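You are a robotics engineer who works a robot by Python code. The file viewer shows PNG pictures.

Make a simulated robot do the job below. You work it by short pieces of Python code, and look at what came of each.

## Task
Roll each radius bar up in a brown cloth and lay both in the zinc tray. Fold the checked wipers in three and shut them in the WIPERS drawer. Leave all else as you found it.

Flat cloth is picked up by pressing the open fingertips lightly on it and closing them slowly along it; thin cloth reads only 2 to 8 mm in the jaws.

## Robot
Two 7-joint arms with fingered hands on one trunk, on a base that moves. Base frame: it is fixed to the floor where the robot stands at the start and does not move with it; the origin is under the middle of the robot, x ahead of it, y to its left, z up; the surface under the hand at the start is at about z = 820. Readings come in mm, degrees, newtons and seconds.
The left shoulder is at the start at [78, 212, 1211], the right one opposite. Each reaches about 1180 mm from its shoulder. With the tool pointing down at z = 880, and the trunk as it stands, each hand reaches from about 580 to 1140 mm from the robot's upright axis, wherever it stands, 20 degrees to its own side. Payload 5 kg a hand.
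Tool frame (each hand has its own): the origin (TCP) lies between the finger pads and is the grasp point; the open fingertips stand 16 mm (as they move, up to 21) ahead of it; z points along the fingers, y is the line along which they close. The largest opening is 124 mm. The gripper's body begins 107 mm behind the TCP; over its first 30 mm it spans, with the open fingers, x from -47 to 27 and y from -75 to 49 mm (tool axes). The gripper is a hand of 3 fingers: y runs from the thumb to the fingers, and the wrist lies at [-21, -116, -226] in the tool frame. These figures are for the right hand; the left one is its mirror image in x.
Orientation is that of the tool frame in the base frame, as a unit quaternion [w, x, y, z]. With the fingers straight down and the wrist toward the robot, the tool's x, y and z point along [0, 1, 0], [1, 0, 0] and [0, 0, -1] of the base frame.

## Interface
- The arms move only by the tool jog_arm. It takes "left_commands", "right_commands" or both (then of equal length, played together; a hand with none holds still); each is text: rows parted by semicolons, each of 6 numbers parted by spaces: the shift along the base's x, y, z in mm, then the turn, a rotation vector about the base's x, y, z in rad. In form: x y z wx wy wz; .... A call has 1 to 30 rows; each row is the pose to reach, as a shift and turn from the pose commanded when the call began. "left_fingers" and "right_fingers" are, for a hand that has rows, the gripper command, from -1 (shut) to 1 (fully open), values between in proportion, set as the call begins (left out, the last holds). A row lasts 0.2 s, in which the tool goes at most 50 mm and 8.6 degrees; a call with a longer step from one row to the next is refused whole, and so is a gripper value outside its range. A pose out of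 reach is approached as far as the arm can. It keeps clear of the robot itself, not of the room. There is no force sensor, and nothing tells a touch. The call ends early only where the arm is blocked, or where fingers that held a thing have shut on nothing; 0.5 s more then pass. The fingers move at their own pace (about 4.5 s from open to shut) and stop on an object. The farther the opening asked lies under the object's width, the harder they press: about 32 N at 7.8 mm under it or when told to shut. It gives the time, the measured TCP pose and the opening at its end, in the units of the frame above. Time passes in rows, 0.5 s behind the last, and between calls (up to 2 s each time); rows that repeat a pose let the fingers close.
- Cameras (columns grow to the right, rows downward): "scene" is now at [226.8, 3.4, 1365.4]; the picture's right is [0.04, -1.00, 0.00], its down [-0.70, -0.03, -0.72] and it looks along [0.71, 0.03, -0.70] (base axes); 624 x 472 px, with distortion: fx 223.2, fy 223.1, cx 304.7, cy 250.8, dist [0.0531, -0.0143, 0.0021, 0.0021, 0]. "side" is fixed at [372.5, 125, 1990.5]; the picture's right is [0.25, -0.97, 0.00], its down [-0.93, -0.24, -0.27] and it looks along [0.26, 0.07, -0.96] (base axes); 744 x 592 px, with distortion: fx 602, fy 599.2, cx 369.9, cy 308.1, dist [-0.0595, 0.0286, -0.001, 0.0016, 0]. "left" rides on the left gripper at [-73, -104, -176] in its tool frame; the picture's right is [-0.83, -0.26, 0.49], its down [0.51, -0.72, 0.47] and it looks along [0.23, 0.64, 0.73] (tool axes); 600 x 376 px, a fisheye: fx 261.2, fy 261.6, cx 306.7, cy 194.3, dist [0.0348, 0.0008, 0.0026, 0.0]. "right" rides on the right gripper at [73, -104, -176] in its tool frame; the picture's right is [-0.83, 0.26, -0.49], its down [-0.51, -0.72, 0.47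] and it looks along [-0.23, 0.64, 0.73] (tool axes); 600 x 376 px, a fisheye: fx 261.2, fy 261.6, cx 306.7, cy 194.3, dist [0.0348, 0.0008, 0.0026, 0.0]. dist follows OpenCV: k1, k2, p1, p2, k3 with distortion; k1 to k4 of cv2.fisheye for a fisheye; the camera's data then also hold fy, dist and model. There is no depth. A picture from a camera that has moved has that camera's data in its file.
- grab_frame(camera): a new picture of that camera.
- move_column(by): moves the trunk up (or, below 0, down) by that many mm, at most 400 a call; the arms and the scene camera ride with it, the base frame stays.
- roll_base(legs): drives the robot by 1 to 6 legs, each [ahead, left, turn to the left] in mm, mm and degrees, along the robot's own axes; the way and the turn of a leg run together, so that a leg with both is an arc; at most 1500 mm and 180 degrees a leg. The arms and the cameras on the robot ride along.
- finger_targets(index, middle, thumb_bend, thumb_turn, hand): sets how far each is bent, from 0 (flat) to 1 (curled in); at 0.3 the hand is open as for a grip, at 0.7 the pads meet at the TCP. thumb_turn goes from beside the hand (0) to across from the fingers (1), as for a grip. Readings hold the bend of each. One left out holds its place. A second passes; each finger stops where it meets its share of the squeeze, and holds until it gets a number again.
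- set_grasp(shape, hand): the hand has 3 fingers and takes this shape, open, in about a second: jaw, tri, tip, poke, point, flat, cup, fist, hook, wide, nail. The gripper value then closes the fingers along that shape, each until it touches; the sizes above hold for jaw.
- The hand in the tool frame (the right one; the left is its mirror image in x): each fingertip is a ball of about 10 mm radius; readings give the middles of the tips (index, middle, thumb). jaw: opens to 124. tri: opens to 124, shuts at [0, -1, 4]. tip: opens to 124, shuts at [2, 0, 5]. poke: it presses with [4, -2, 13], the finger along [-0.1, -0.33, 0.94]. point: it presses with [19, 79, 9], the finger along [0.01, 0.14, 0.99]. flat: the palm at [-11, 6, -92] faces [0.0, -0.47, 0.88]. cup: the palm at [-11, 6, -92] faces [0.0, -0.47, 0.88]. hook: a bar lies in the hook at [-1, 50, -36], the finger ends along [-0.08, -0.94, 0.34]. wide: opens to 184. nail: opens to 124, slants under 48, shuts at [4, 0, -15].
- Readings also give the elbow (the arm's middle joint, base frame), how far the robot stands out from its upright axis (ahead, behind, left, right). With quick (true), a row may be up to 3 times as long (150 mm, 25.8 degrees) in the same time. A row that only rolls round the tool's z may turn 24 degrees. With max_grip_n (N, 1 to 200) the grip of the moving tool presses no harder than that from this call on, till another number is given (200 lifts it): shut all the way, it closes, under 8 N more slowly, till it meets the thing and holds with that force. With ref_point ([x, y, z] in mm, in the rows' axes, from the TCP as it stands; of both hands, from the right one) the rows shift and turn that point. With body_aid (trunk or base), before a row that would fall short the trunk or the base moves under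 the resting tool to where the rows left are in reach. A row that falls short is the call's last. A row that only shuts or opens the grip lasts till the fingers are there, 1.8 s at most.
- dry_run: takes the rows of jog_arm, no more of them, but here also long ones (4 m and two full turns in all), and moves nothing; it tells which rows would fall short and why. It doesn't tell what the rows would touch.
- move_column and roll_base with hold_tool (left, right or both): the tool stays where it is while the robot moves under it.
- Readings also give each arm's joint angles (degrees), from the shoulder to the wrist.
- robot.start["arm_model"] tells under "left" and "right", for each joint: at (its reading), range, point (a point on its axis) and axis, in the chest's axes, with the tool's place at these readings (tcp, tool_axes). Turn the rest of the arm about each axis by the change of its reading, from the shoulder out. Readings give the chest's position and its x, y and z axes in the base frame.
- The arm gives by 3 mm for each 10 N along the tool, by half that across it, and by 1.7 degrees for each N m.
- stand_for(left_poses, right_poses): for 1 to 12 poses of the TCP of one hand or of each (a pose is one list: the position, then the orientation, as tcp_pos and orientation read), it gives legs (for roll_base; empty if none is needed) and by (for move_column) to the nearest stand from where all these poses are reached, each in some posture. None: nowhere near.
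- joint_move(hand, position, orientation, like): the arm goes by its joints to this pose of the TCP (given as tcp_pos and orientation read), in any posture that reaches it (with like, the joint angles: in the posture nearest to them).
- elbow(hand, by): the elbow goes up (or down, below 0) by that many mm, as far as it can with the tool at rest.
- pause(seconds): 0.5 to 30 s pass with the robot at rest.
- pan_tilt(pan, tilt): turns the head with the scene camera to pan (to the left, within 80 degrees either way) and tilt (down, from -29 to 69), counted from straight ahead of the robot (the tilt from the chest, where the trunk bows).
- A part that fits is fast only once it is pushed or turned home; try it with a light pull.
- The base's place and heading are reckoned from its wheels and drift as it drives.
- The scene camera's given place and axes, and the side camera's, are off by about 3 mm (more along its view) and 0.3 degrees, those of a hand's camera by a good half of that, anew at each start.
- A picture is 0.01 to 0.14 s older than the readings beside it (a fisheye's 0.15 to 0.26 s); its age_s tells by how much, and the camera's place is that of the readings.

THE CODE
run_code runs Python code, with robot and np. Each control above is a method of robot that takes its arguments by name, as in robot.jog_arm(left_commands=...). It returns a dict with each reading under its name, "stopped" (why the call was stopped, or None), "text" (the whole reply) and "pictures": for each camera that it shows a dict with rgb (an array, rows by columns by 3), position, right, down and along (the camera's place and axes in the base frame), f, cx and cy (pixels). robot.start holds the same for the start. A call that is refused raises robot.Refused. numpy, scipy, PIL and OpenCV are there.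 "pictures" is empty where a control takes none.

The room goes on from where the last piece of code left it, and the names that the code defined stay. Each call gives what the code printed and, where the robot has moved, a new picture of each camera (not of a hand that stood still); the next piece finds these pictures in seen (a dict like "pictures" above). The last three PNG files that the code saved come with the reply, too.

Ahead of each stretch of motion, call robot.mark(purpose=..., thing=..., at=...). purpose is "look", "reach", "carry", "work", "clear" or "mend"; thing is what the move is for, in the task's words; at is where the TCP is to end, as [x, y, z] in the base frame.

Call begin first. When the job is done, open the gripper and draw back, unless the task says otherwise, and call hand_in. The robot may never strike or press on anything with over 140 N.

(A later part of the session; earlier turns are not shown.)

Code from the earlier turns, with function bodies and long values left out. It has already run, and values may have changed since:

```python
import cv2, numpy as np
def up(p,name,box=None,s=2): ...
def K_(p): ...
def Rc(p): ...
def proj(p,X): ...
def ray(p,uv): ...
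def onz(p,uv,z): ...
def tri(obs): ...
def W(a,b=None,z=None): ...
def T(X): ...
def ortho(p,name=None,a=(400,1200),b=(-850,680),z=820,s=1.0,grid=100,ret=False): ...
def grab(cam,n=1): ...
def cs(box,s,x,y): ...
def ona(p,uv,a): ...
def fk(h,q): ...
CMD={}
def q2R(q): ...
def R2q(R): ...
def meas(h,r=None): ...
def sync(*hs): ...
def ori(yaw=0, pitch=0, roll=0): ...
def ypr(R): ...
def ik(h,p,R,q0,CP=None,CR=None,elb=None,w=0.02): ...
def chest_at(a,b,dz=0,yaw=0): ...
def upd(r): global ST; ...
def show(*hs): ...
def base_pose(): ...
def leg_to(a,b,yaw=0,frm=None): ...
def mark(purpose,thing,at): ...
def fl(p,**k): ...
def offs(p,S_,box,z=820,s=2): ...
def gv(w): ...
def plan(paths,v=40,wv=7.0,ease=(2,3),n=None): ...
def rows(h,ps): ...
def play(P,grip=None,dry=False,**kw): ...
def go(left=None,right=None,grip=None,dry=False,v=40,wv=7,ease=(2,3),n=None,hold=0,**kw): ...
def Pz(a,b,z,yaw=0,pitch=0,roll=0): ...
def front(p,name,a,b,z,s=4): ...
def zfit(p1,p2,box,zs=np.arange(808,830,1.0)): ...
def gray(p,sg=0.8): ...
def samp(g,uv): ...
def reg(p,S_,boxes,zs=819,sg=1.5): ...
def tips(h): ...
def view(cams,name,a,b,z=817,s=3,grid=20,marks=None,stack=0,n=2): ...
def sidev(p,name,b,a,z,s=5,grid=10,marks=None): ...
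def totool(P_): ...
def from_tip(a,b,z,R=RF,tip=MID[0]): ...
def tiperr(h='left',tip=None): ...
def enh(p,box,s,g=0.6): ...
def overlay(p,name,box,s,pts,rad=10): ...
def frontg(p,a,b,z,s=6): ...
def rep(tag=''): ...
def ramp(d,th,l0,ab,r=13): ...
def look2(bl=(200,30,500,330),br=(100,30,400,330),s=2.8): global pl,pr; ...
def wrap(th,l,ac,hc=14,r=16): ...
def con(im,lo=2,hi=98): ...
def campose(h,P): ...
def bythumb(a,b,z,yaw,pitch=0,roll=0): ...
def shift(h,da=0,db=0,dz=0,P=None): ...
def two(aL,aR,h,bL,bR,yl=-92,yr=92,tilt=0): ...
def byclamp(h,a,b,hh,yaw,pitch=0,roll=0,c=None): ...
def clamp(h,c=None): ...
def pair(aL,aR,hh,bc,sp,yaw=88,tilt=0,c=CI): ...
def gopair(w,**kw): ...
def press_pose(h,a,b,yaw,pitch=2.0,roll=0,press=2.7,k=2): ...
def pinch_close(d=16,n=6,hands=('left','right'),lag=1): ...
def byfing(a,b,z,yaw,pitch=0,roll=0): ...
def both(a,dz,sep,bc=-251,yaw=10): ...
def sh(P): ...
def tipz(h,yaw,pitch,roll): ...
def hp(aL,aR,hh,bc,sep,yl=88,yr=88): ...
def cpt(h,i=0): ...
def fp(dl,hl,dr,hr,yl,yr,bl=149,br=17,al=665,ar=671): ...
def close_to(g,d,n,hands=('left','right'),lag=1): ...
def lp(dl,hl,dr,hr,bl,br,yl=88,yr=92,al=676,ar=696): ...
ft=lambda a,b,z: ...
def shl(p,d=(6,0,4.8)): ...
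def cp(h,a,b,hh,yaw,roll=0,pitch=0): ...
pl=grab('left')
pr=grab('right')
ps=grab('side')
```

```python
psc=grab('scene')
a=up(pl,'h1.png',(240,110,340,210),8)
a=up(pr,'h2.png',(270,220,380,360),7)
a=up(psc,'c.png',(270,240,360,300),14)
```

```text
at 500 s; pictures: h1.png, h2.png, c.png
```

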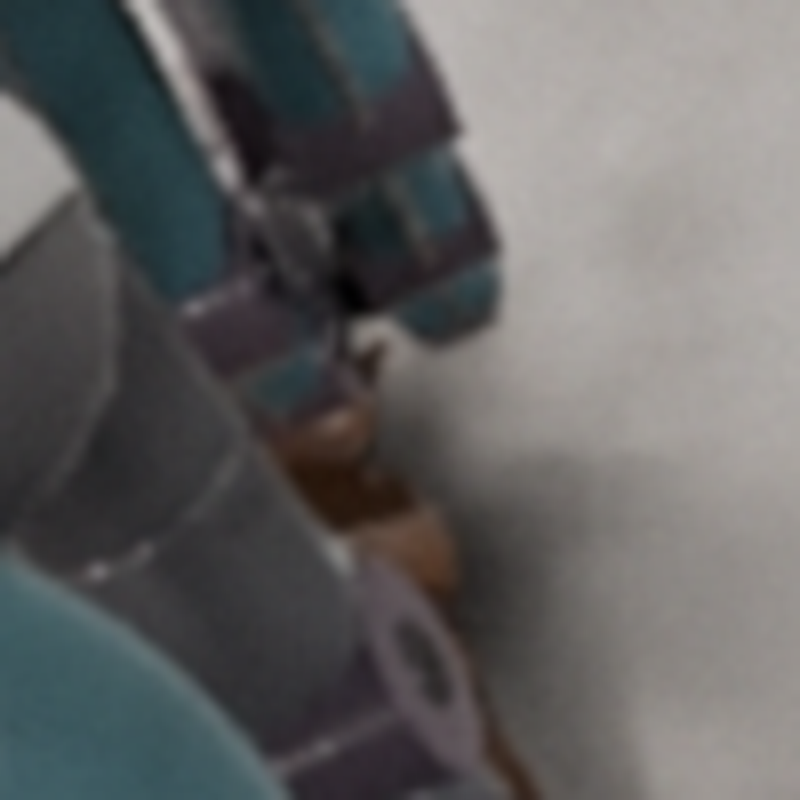

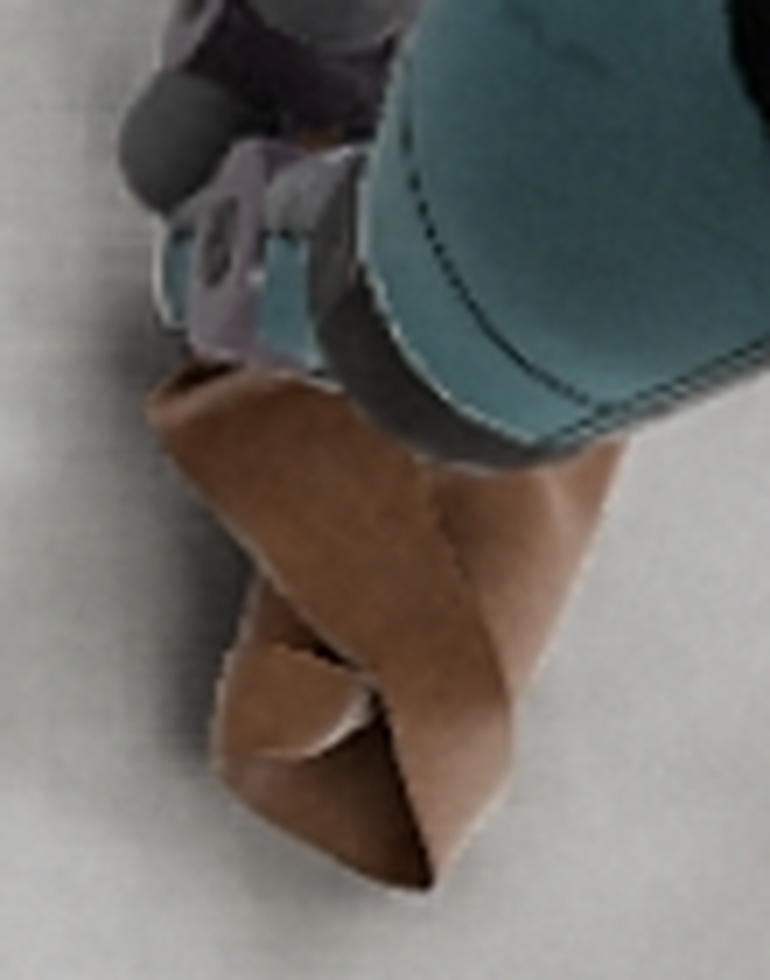

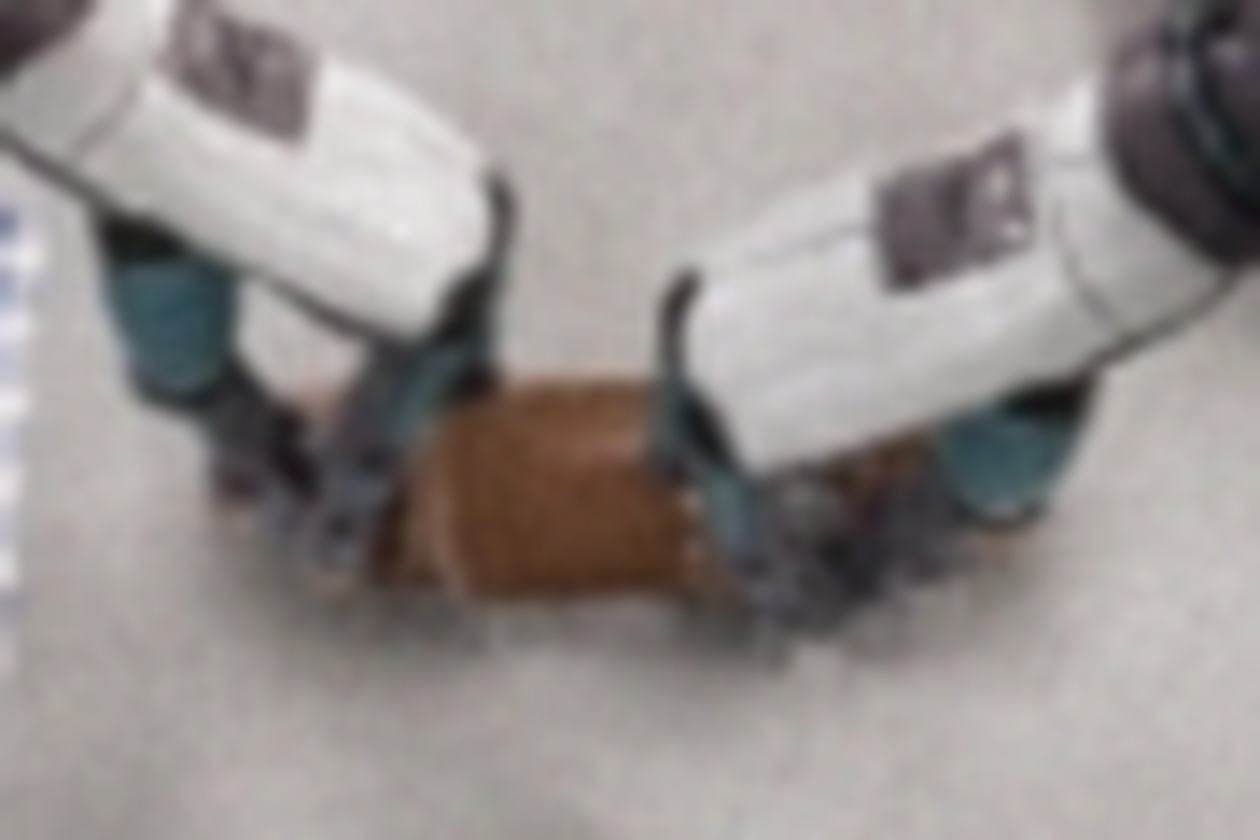

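```python
robot.mark(purpose='work',thing='brown cloth round the radius bar',at=[float(x) for x in W(632,173,842)])
r=go(left=[cp('left',645,173,30,-90,0),cp('left',633,174,20,-90,0)],right=[cp('right',639,32,28,90,-10),cp('right',627,31,19,90,-8)],v=10,hold=0)
show('left','right')
pl=grab('left');pr=grab('right');ps=grab('side')
look2((200,110,430,340),(170,140,400,370),3.4)
view([ps],'s.png',(590,790),(-80,260),z=830,s=4)
```

```text
left T [633.2 174.9 841.2] ypr [-90.    0.2  -0. ] err [ 0.2  0.9 -0.8] w 0.0 bend [0.7, 0.73, 0.7, 1.0] q [ 71.  40. -74.  90.  93. -57. -52.] elb [ 339.  595. 1133.]
right T [626.8  31.7 845.1] ypr [89.8  0.1 -8.2] err [ 0.4  0.7 -0.7] w 0.0 bend [0.71, 0.71, 0.71, 1.0] q [ 51.  35. -47.  97.  72. -69. -53.] elb [ 273. -362. 1026.]
at 502 s; pictures: scene, right, left, side, h.png, s.png
```

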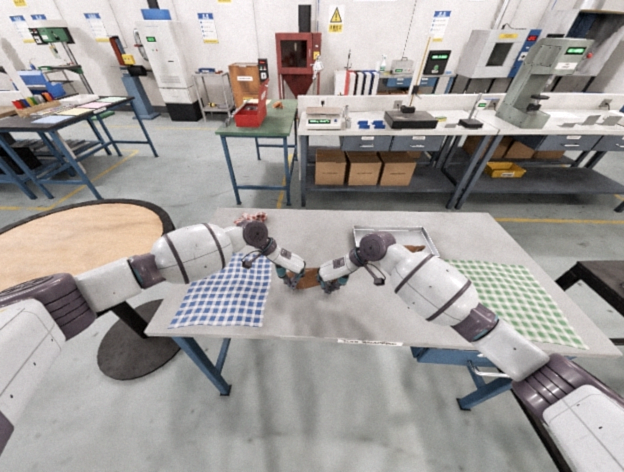

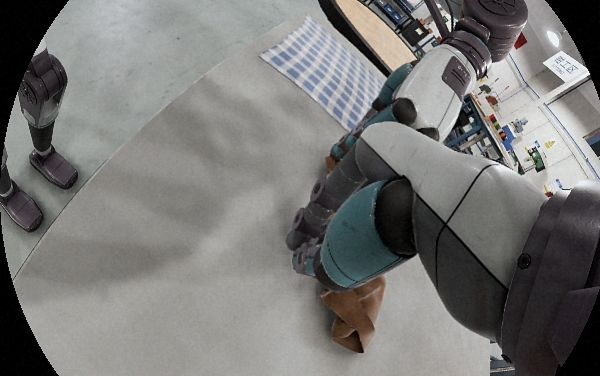

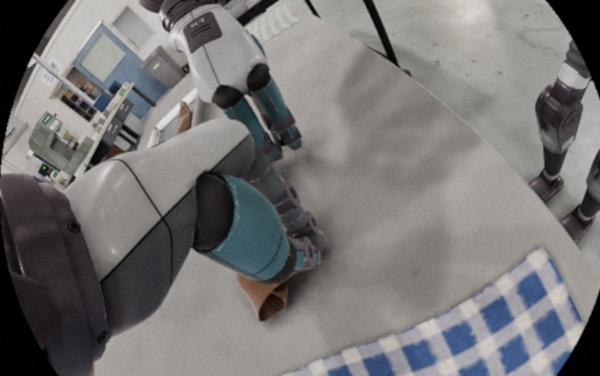

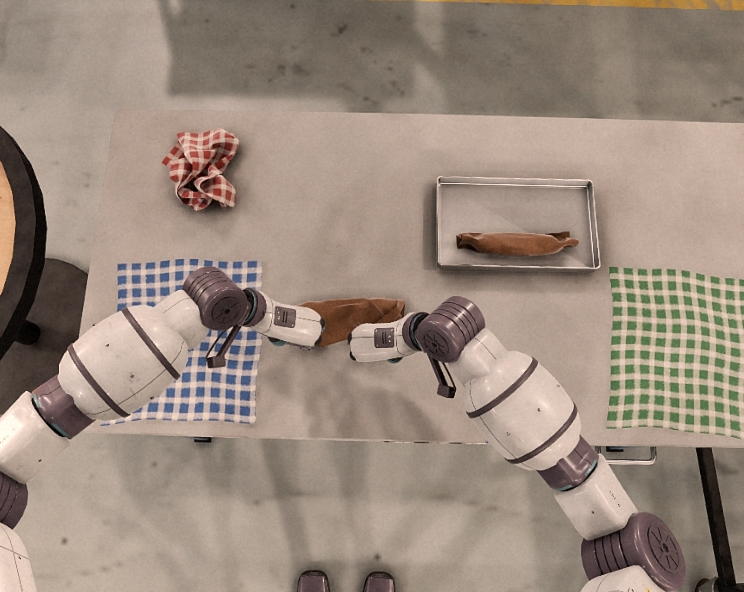

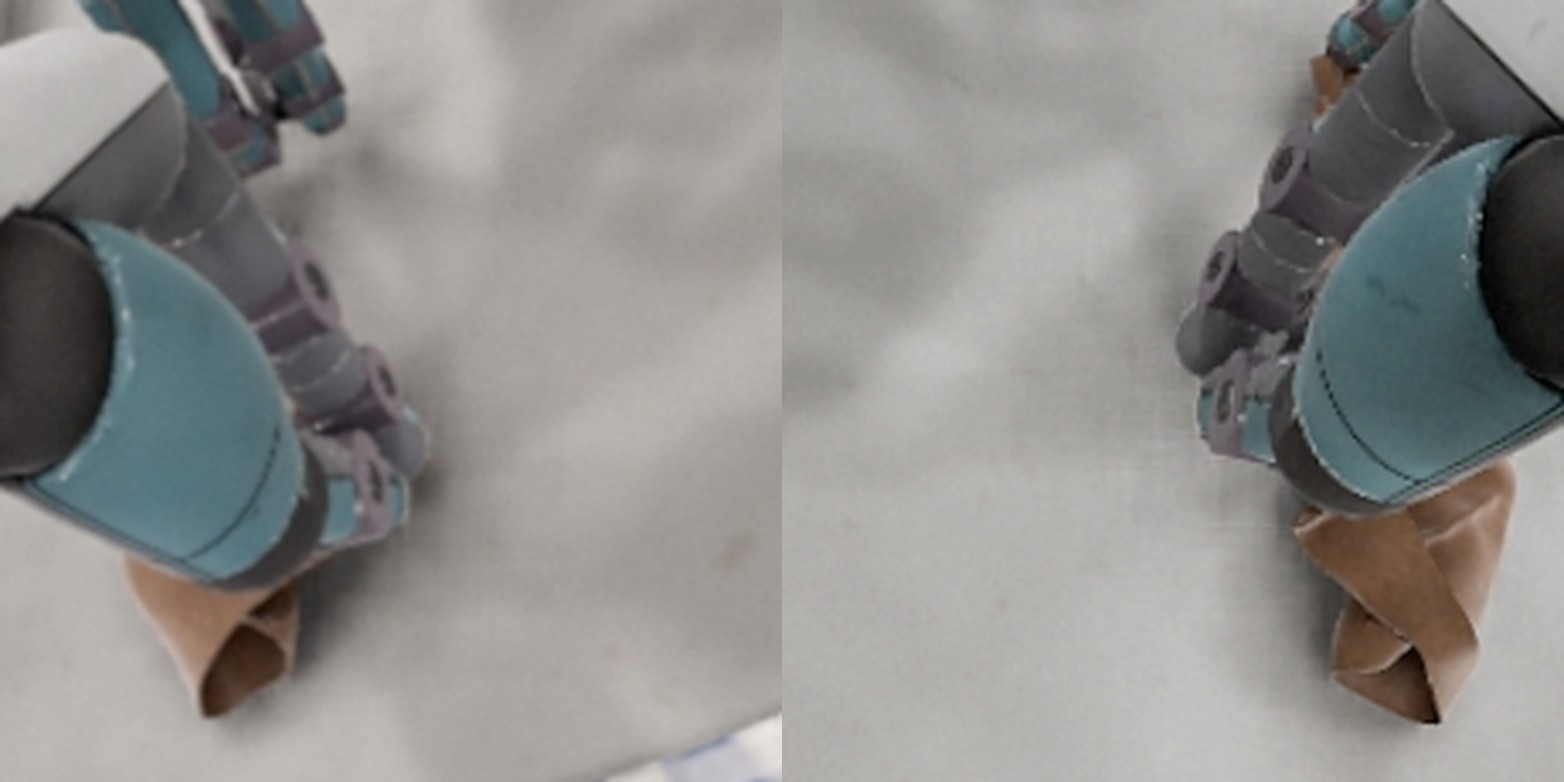

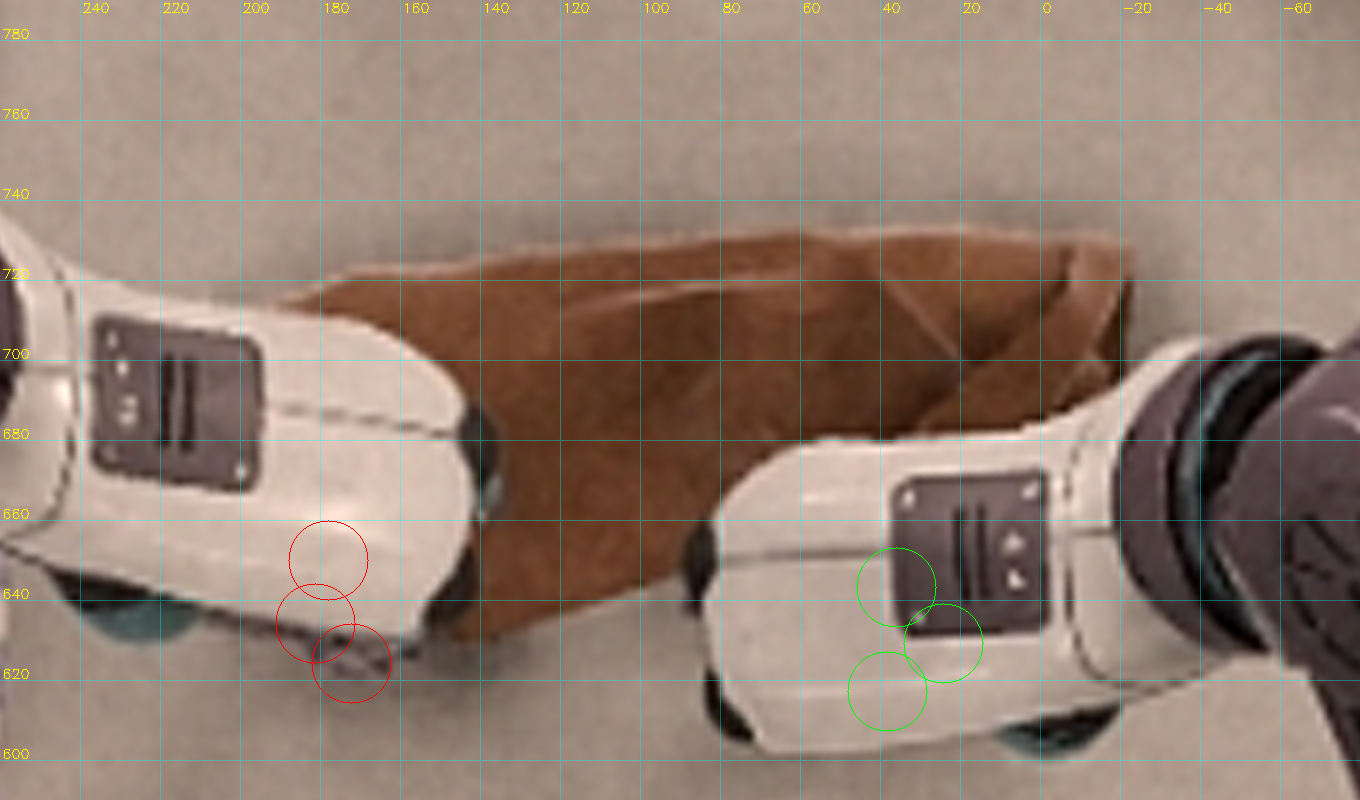

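```python
for hh in (10,20,30):
    print(hh, T(onz(pr,(322,294),822.3+hh)))
robot.mark(purpose='mend',thing='right corner of the brown cloth',at=[float(x) for x in W(655,25,885)])
def gv(w): return None
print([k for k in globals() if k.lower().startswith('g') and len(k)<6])
import dis
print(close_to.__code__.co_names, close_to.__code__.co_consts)
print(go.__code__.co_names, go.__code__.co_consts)
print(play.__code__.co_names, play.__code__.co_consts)
```

```text
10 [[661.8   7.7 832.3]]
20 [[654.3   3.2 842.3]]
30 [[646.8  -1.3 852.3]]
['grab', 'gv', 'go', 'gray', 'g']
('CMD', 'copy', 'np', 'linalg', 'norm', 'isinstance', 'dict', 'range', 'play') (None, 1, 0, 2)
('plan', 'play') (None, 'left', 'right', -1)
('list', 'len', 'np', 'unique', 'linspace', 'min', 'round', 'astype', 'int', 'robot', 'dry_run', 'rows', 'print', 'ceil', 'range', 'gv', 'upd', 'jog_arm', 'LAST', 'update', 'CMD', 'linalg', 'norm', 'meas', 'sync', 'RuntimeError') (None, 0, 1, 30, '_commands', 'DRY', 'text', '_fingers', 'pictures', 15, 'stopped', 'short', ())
at 502 s; pictures: none, as the robot has not moved
```

```python
def gv(w): return float(np.clip(2*w/124.-1,-1,1))
r=go(left=[cp('left',632,174,16,-90,0)],right=[cp('right',634,26,45,90,-4),cp('right',648,20,62,90,0)],grip={'right':44},v=16,hold=2)
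show('left','right')
pl=grab('left');pr=grab('right');ps=grab('side');psc=grab('scene')
look2((200,110,430,340),(170,140,400,370),3.4)
view([ps],'s.png',(590,790),(-80,260),z=830,s=4)
```

```text
Traceback (most recent call last):
  File "code195", line 2, in <module>
    r=go(left=[cp('left',632,174,16,-90,0)],right=[cp('right',634,26,45,90,-4),cp('right',648,20,62,90,0)],grip={'right':44},v=16,hold=2)
  File "code9", line 52, in go
    P=plan(paths,v,wv,ease,n)
  File "code9", line 17, in plan
    F[h]=PchipInterpolator(s,np.c_[Pp,rv])
         ~~~~~~~~~~~~~~~~~^^^^^^^^^^^^^^^^
ValueError: The length of `y` along `axis`=0 doesn't match the length of `x`
at 502 s; pictures: none, as the robot has not moved
```

```python
r=go(left=[cp('left',632.5,174,18,-90,0),cp('left',632,174,16,-90,0)],right=[cp('right',634,26,45,90,-4),cp('right',648,20,62,90,0)],grip={'right':44},v=16,hold=2)
show('left','right')
pl=grab('left');pr=grab('right');ps=grab('side');psc=grab('scene')
look2((200,110,430,340),(170,140,400,370),3.4)
view([ps],'s.png',(590,790),(-80,260),z=830,s=4)
```

```text
left T [632.6 175.  837.9] ypr [-90.    0.2  -0. ] err [ 0.6  1.  -0.1] w 0.0 bend [0.7, 0.73, 0.7, 1.0] q [ 71.  40. -74.  90.  93. -57. -52.] elb [ 339.  595. 1132.]
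right T [648.8  21.2 888.5] ypr [89.7 -0.  -0.1] err [ 0.8  1.2 -0.3] w 44.5 bend [0.56, 0.56, 0.55, 1.0] q [ 57.  33. -46.  91.  79. -78. -51.] elb [ 311. -347. 1050.]
at 504 s; pictures: scene, right, left, side, h.png, s.png
```

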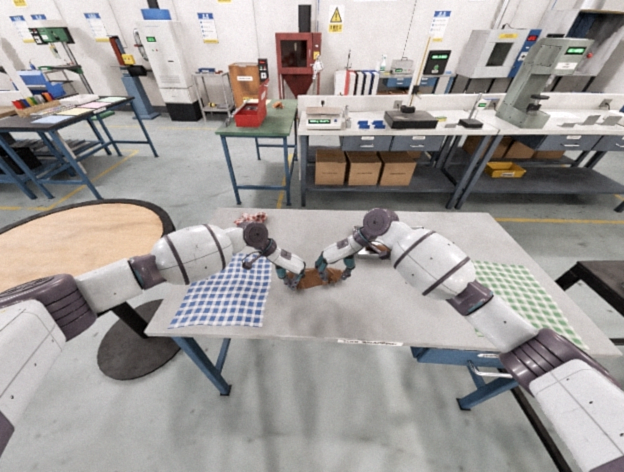

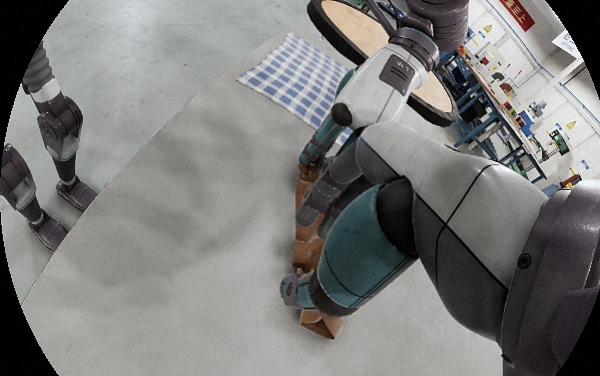

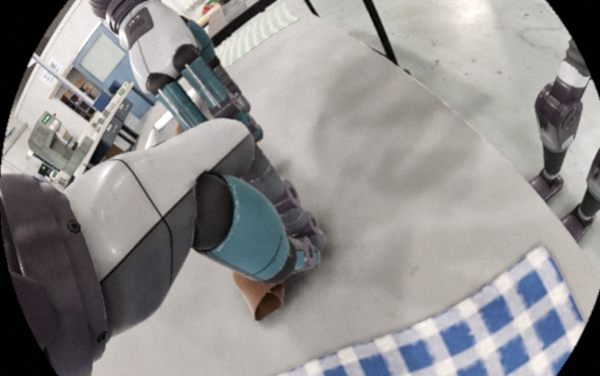

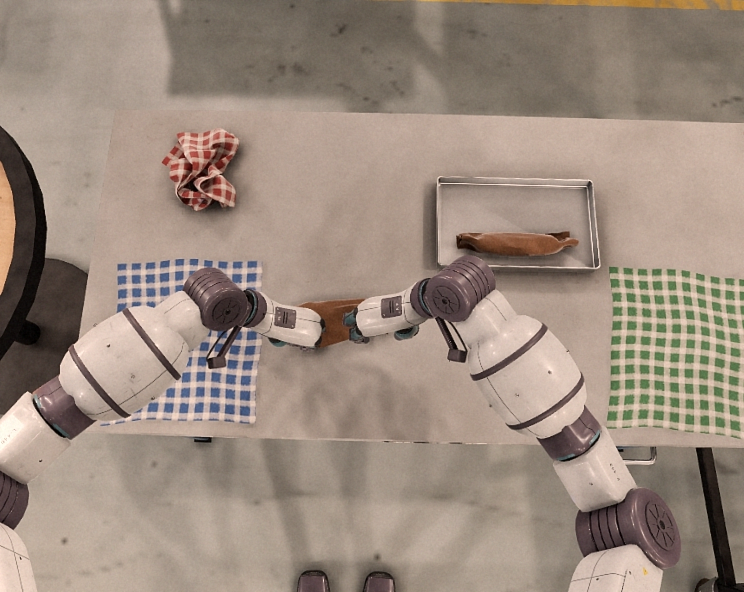

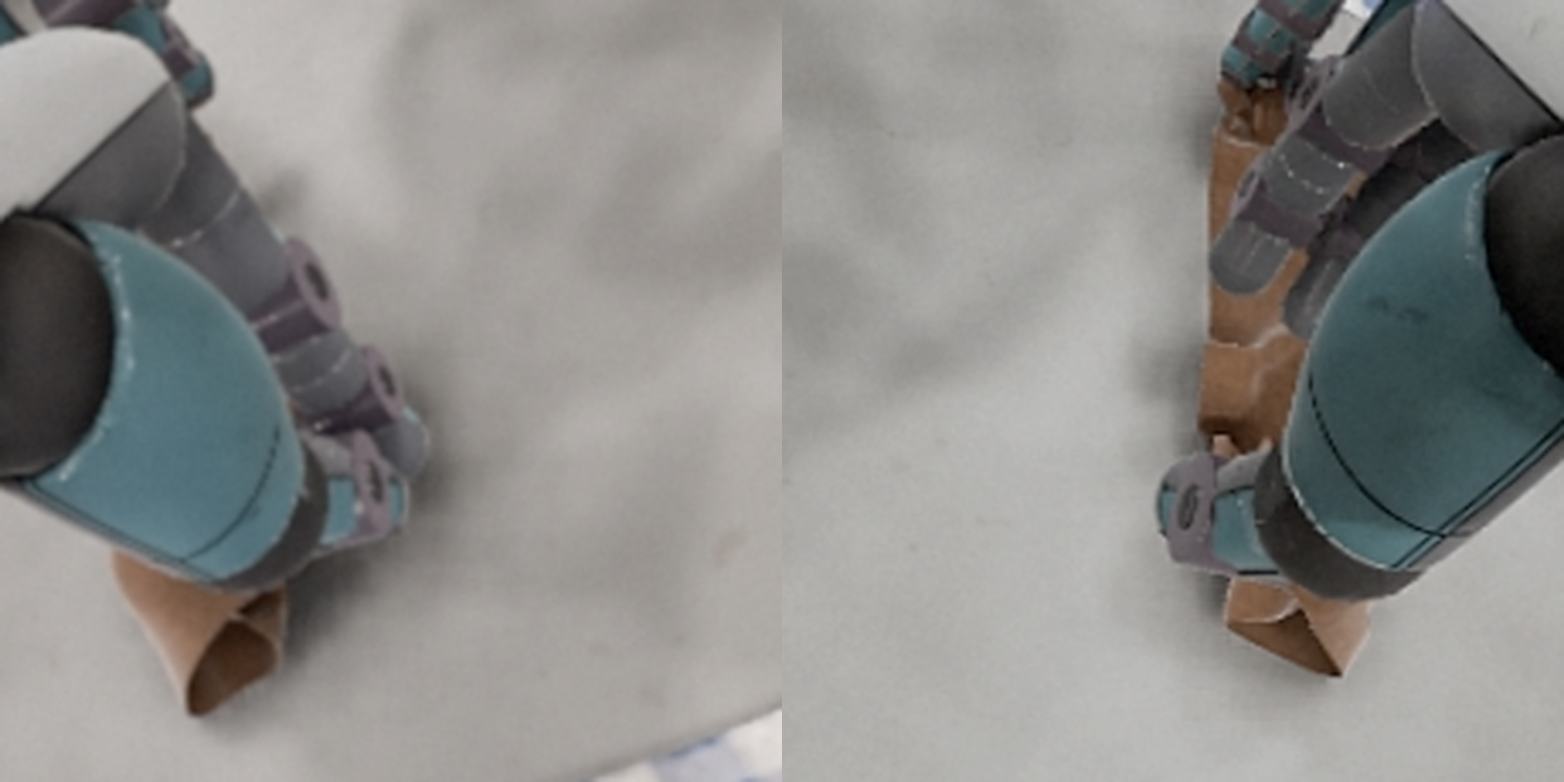

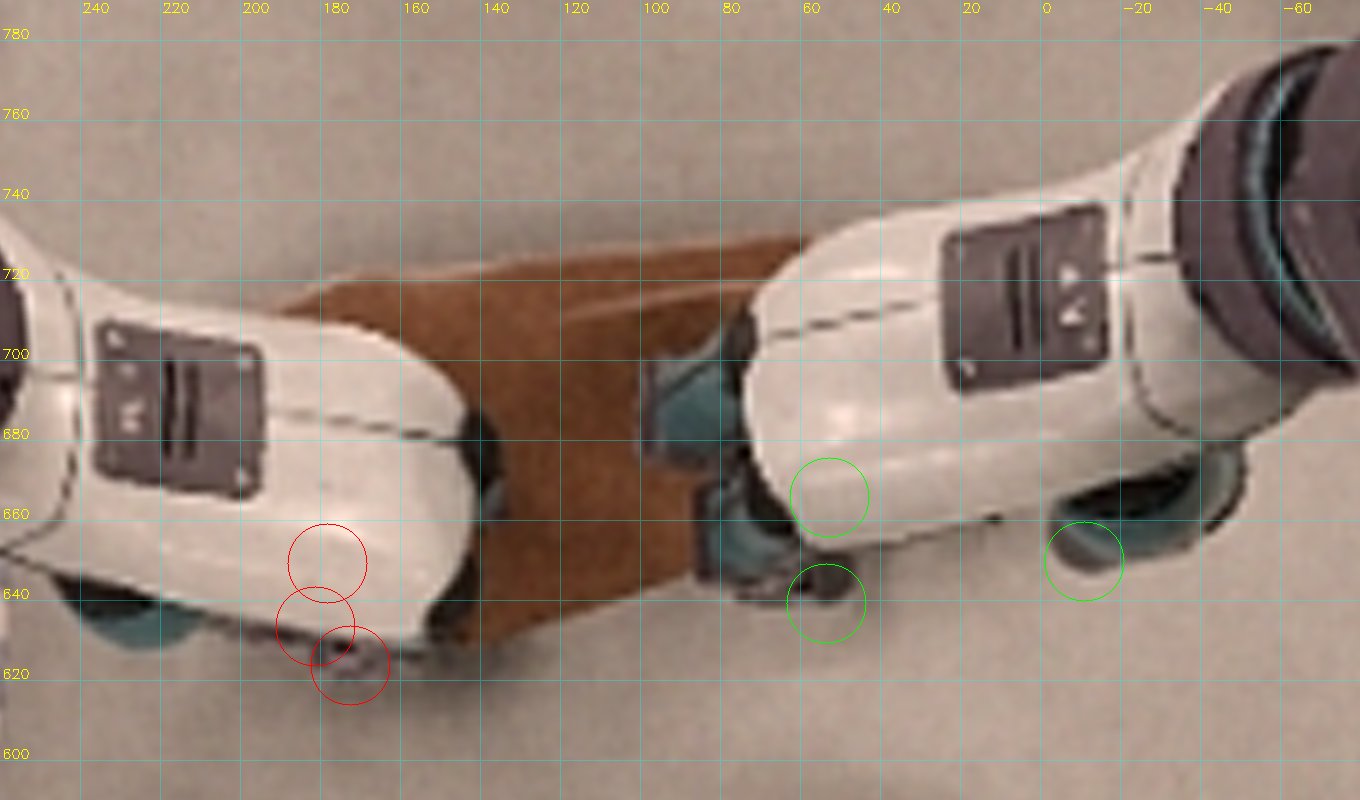

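```python
a=up(pr,'h2.png',(270,220,370,350),7)
a=up(psc,'c.png',(285,250,365,305),16)
for hh in (10,20,30):
    print(hh, T(onz(pr,(299,269),822.3+hh)), T(onz(pr,(293,264),822.3+hh)),T(onz(pr,(295,241),822.3+hh)))
```

```text
10 [[669.   27.8 832.3]] [[661.   29.8 832.3]] [[654.9  55.2 832.3]]
20 [[665.   23.  842.3]] [[657.3  24.9 842.3]] [[651.5  49.3 842.3]]
30 [[660.9  18.3 852.3]] [[653.6  20.1 852.3]] [[648.1  43.3 852.3]]
at 504 s; pictures: h2.png, c.png
```

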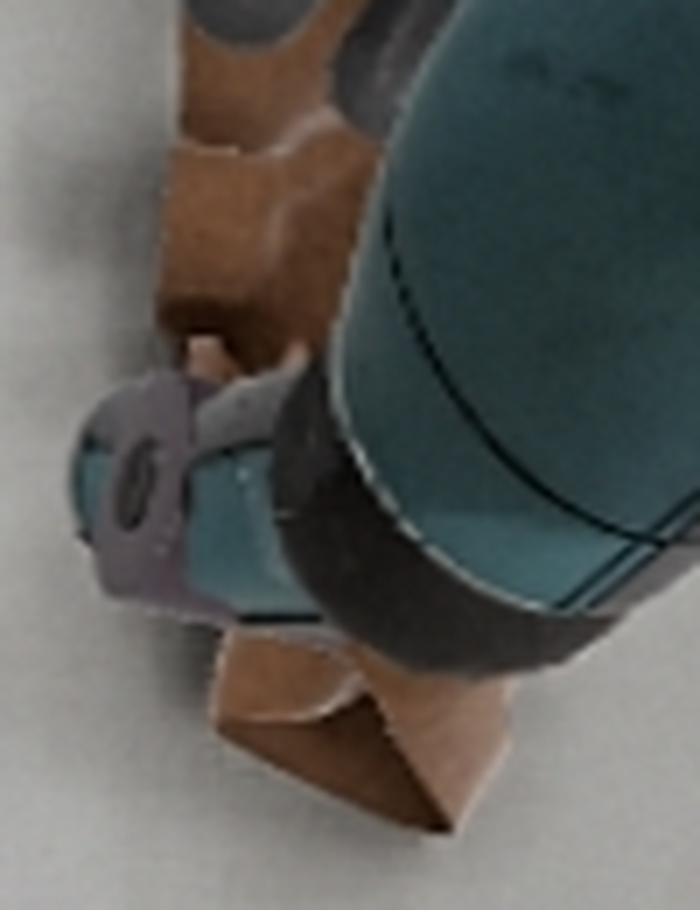

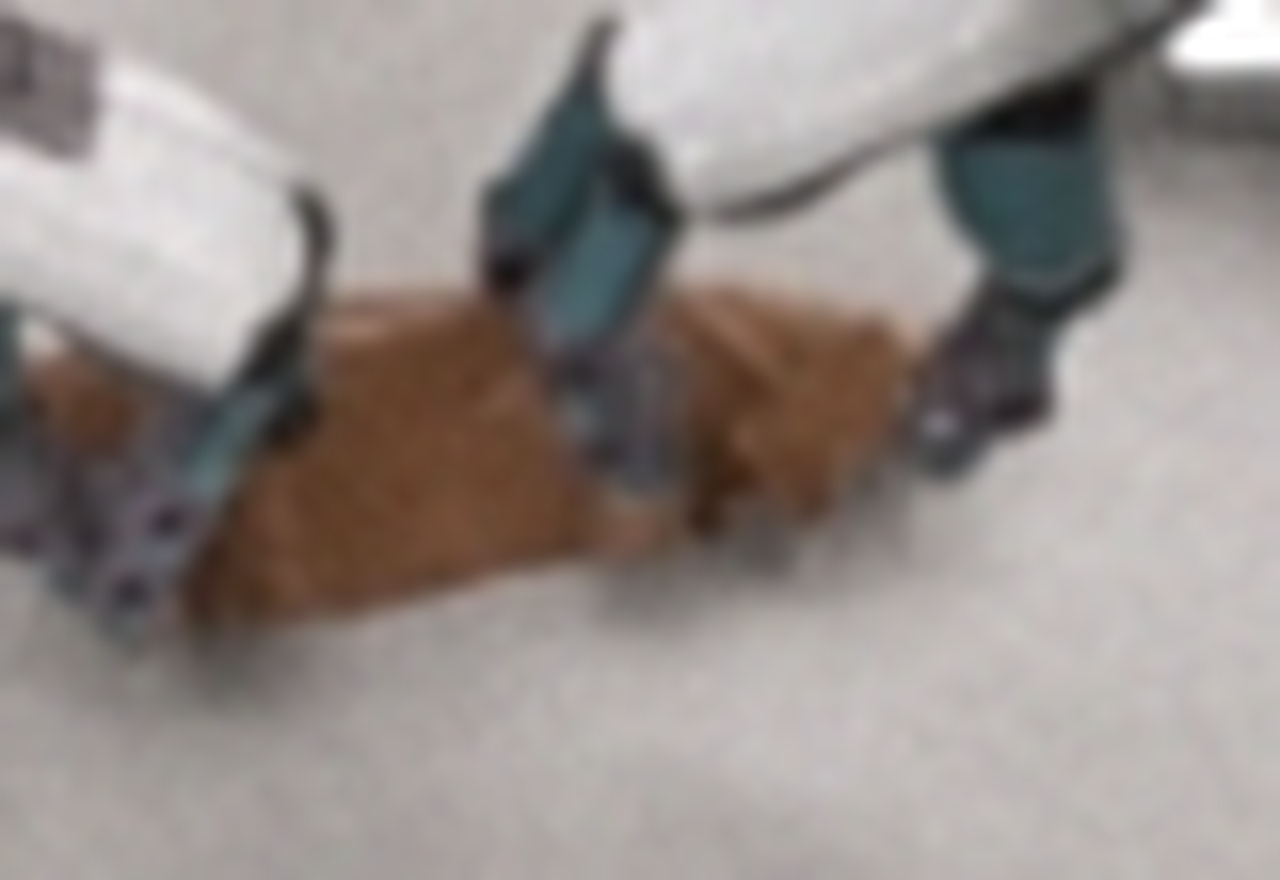

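```python
P=press_pose('right',660,11,90,pitch=0.5,roll=0,press=3.0)
print(T(P[0]))
robot.mark(purpose='mend',thing='right corner of the brown cloth',at=[float(x) for x in P[0]])
P1=(P[0]+np.array([0,0,18.]),P[1]); P2=(P[0]+np.array([0,0,5.]),P[1])
r=go(right=[P1,P2,P],grip={'right':40},v=14,ease=(1,3),hold=1)
show('right'); print([T(t).round(1) for t in np.array(tips('right'))])
pr=grab('right');psc=grab('scene')
a=up(pr,'h2.png',(250,180,390,350),5)
a=up(psc,'c.png',(285,250,365,305),16)
```

```text
[658.3  42.  834.6]
right T [658.8  42.8 835.9] ypr [89.7  0.3 -0. ] err [0.5 0.8 1.3] w 41.6 bend [0.57, 0.57, 0.56, 1.0] q [ 56.  29. -47.  85.  77. -74. -55.] elb [ 312. -319. 1032.]
[array([650.2,  73.3, 830. ]), array([674.6,  72.6, 832.1]), array([658.6,  12. , 833.2])]
at 505 s; pictures: scene, right, side, h2.png, c.png
```

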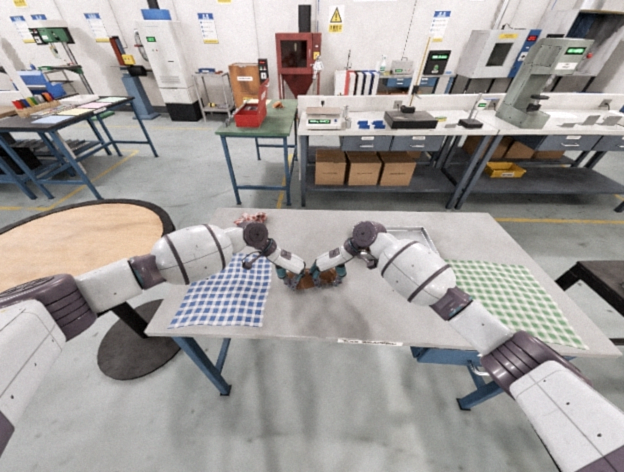

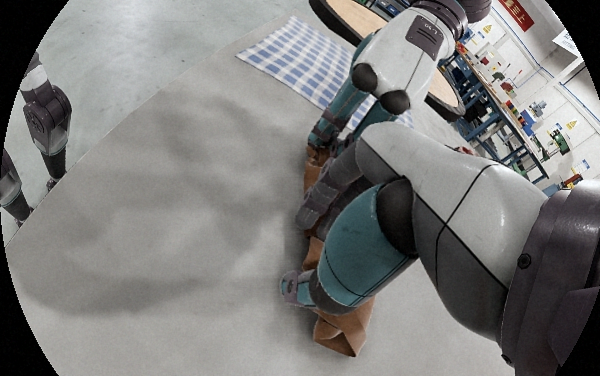

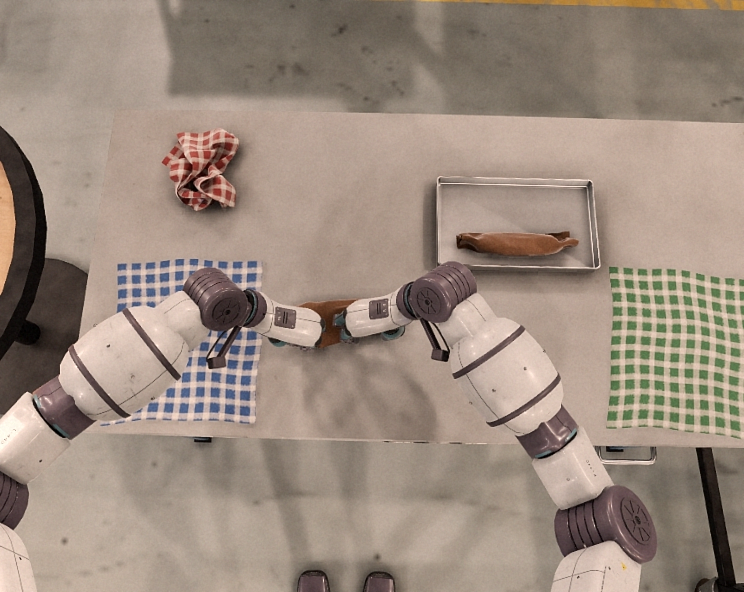

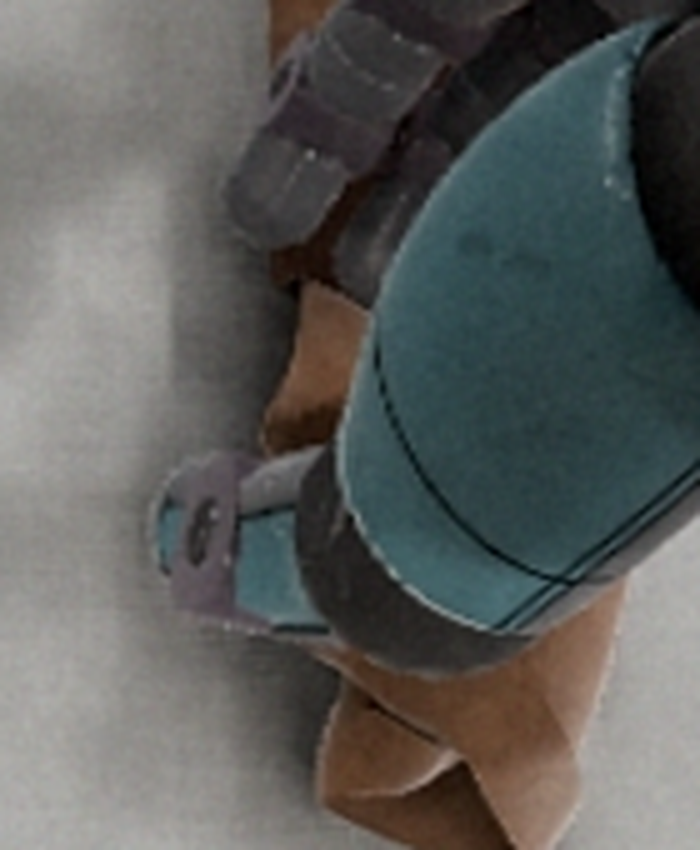

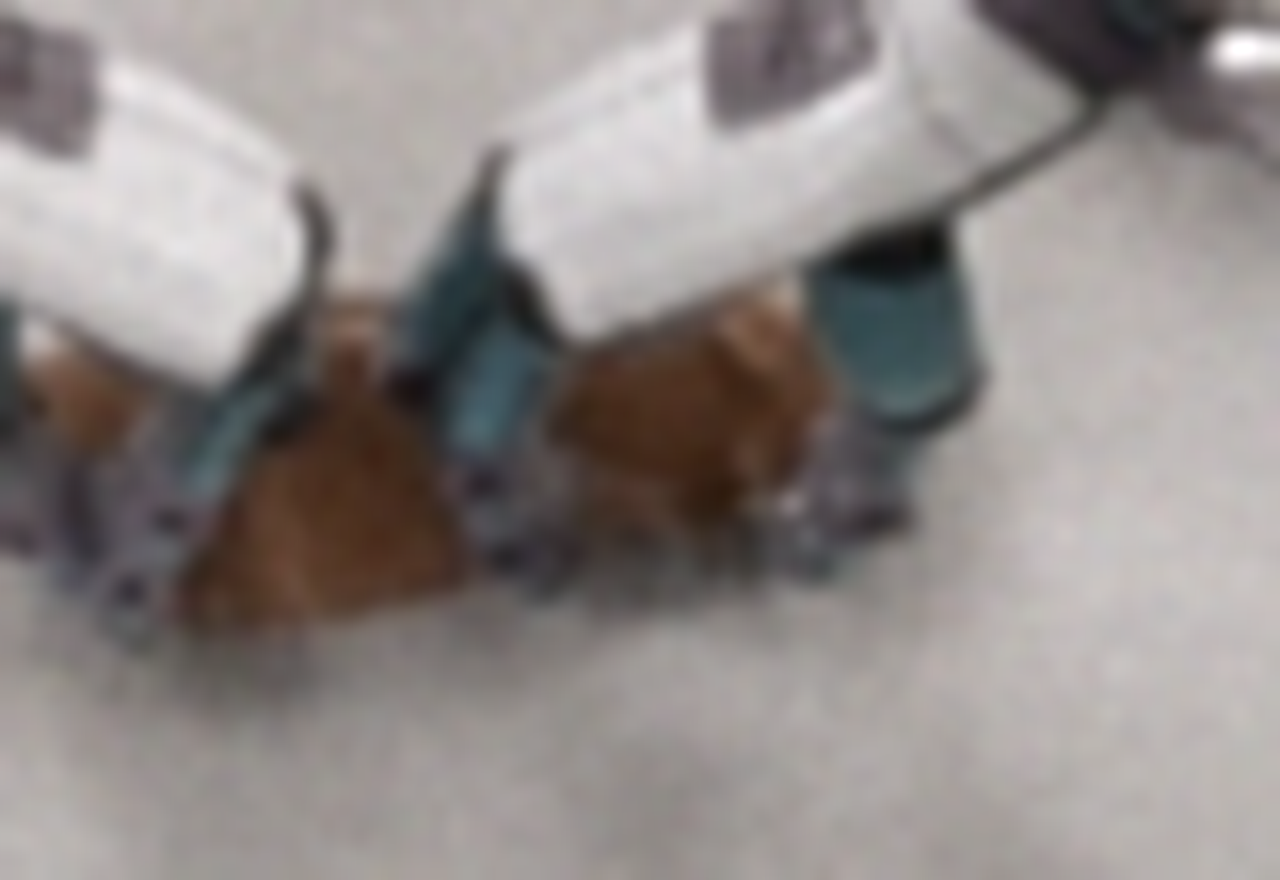

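```python
robot.mark(purpose='work',thing='brown cloth round the radius bar',at=[float(x) for x in W(630,38,834)])
P=CMD['right']
q=(W(630,38,833.8),P[1])
r=go(right=[q],v=7,ease=(1,2),hold=0)
show('right'); print([T(t).round(1) for t in np.array(tips('right'))])
pr=grab('right');psc=grab('scene');ps=grab('side')
a=up(pr,'h2.png',(250,180,410,370),5)
a=up(psc,'c.png',(285,250,365,305),16)
view([ps],'s.png',(590,790),(-80,260),z=830,s=4)
```

```text
right T [631.5  38.5 835.8] ypr [90.   0.2 -0.1] err [1.5 0.5 2. ] w 41.0 bend [0.57, 0.57, 0.57, 1.0] q [ 54.  31. -47.  90.  77. -74. -53.] elb [ 295. -337. 1027.]
[array([622.7,  69. , 829.8]), array([647.2,  68.4, 832. ]), array([632.8,   7.4, 830.8])]
at 507 s; pictures: scene, right, side, h2.png, c.png, s.png
```

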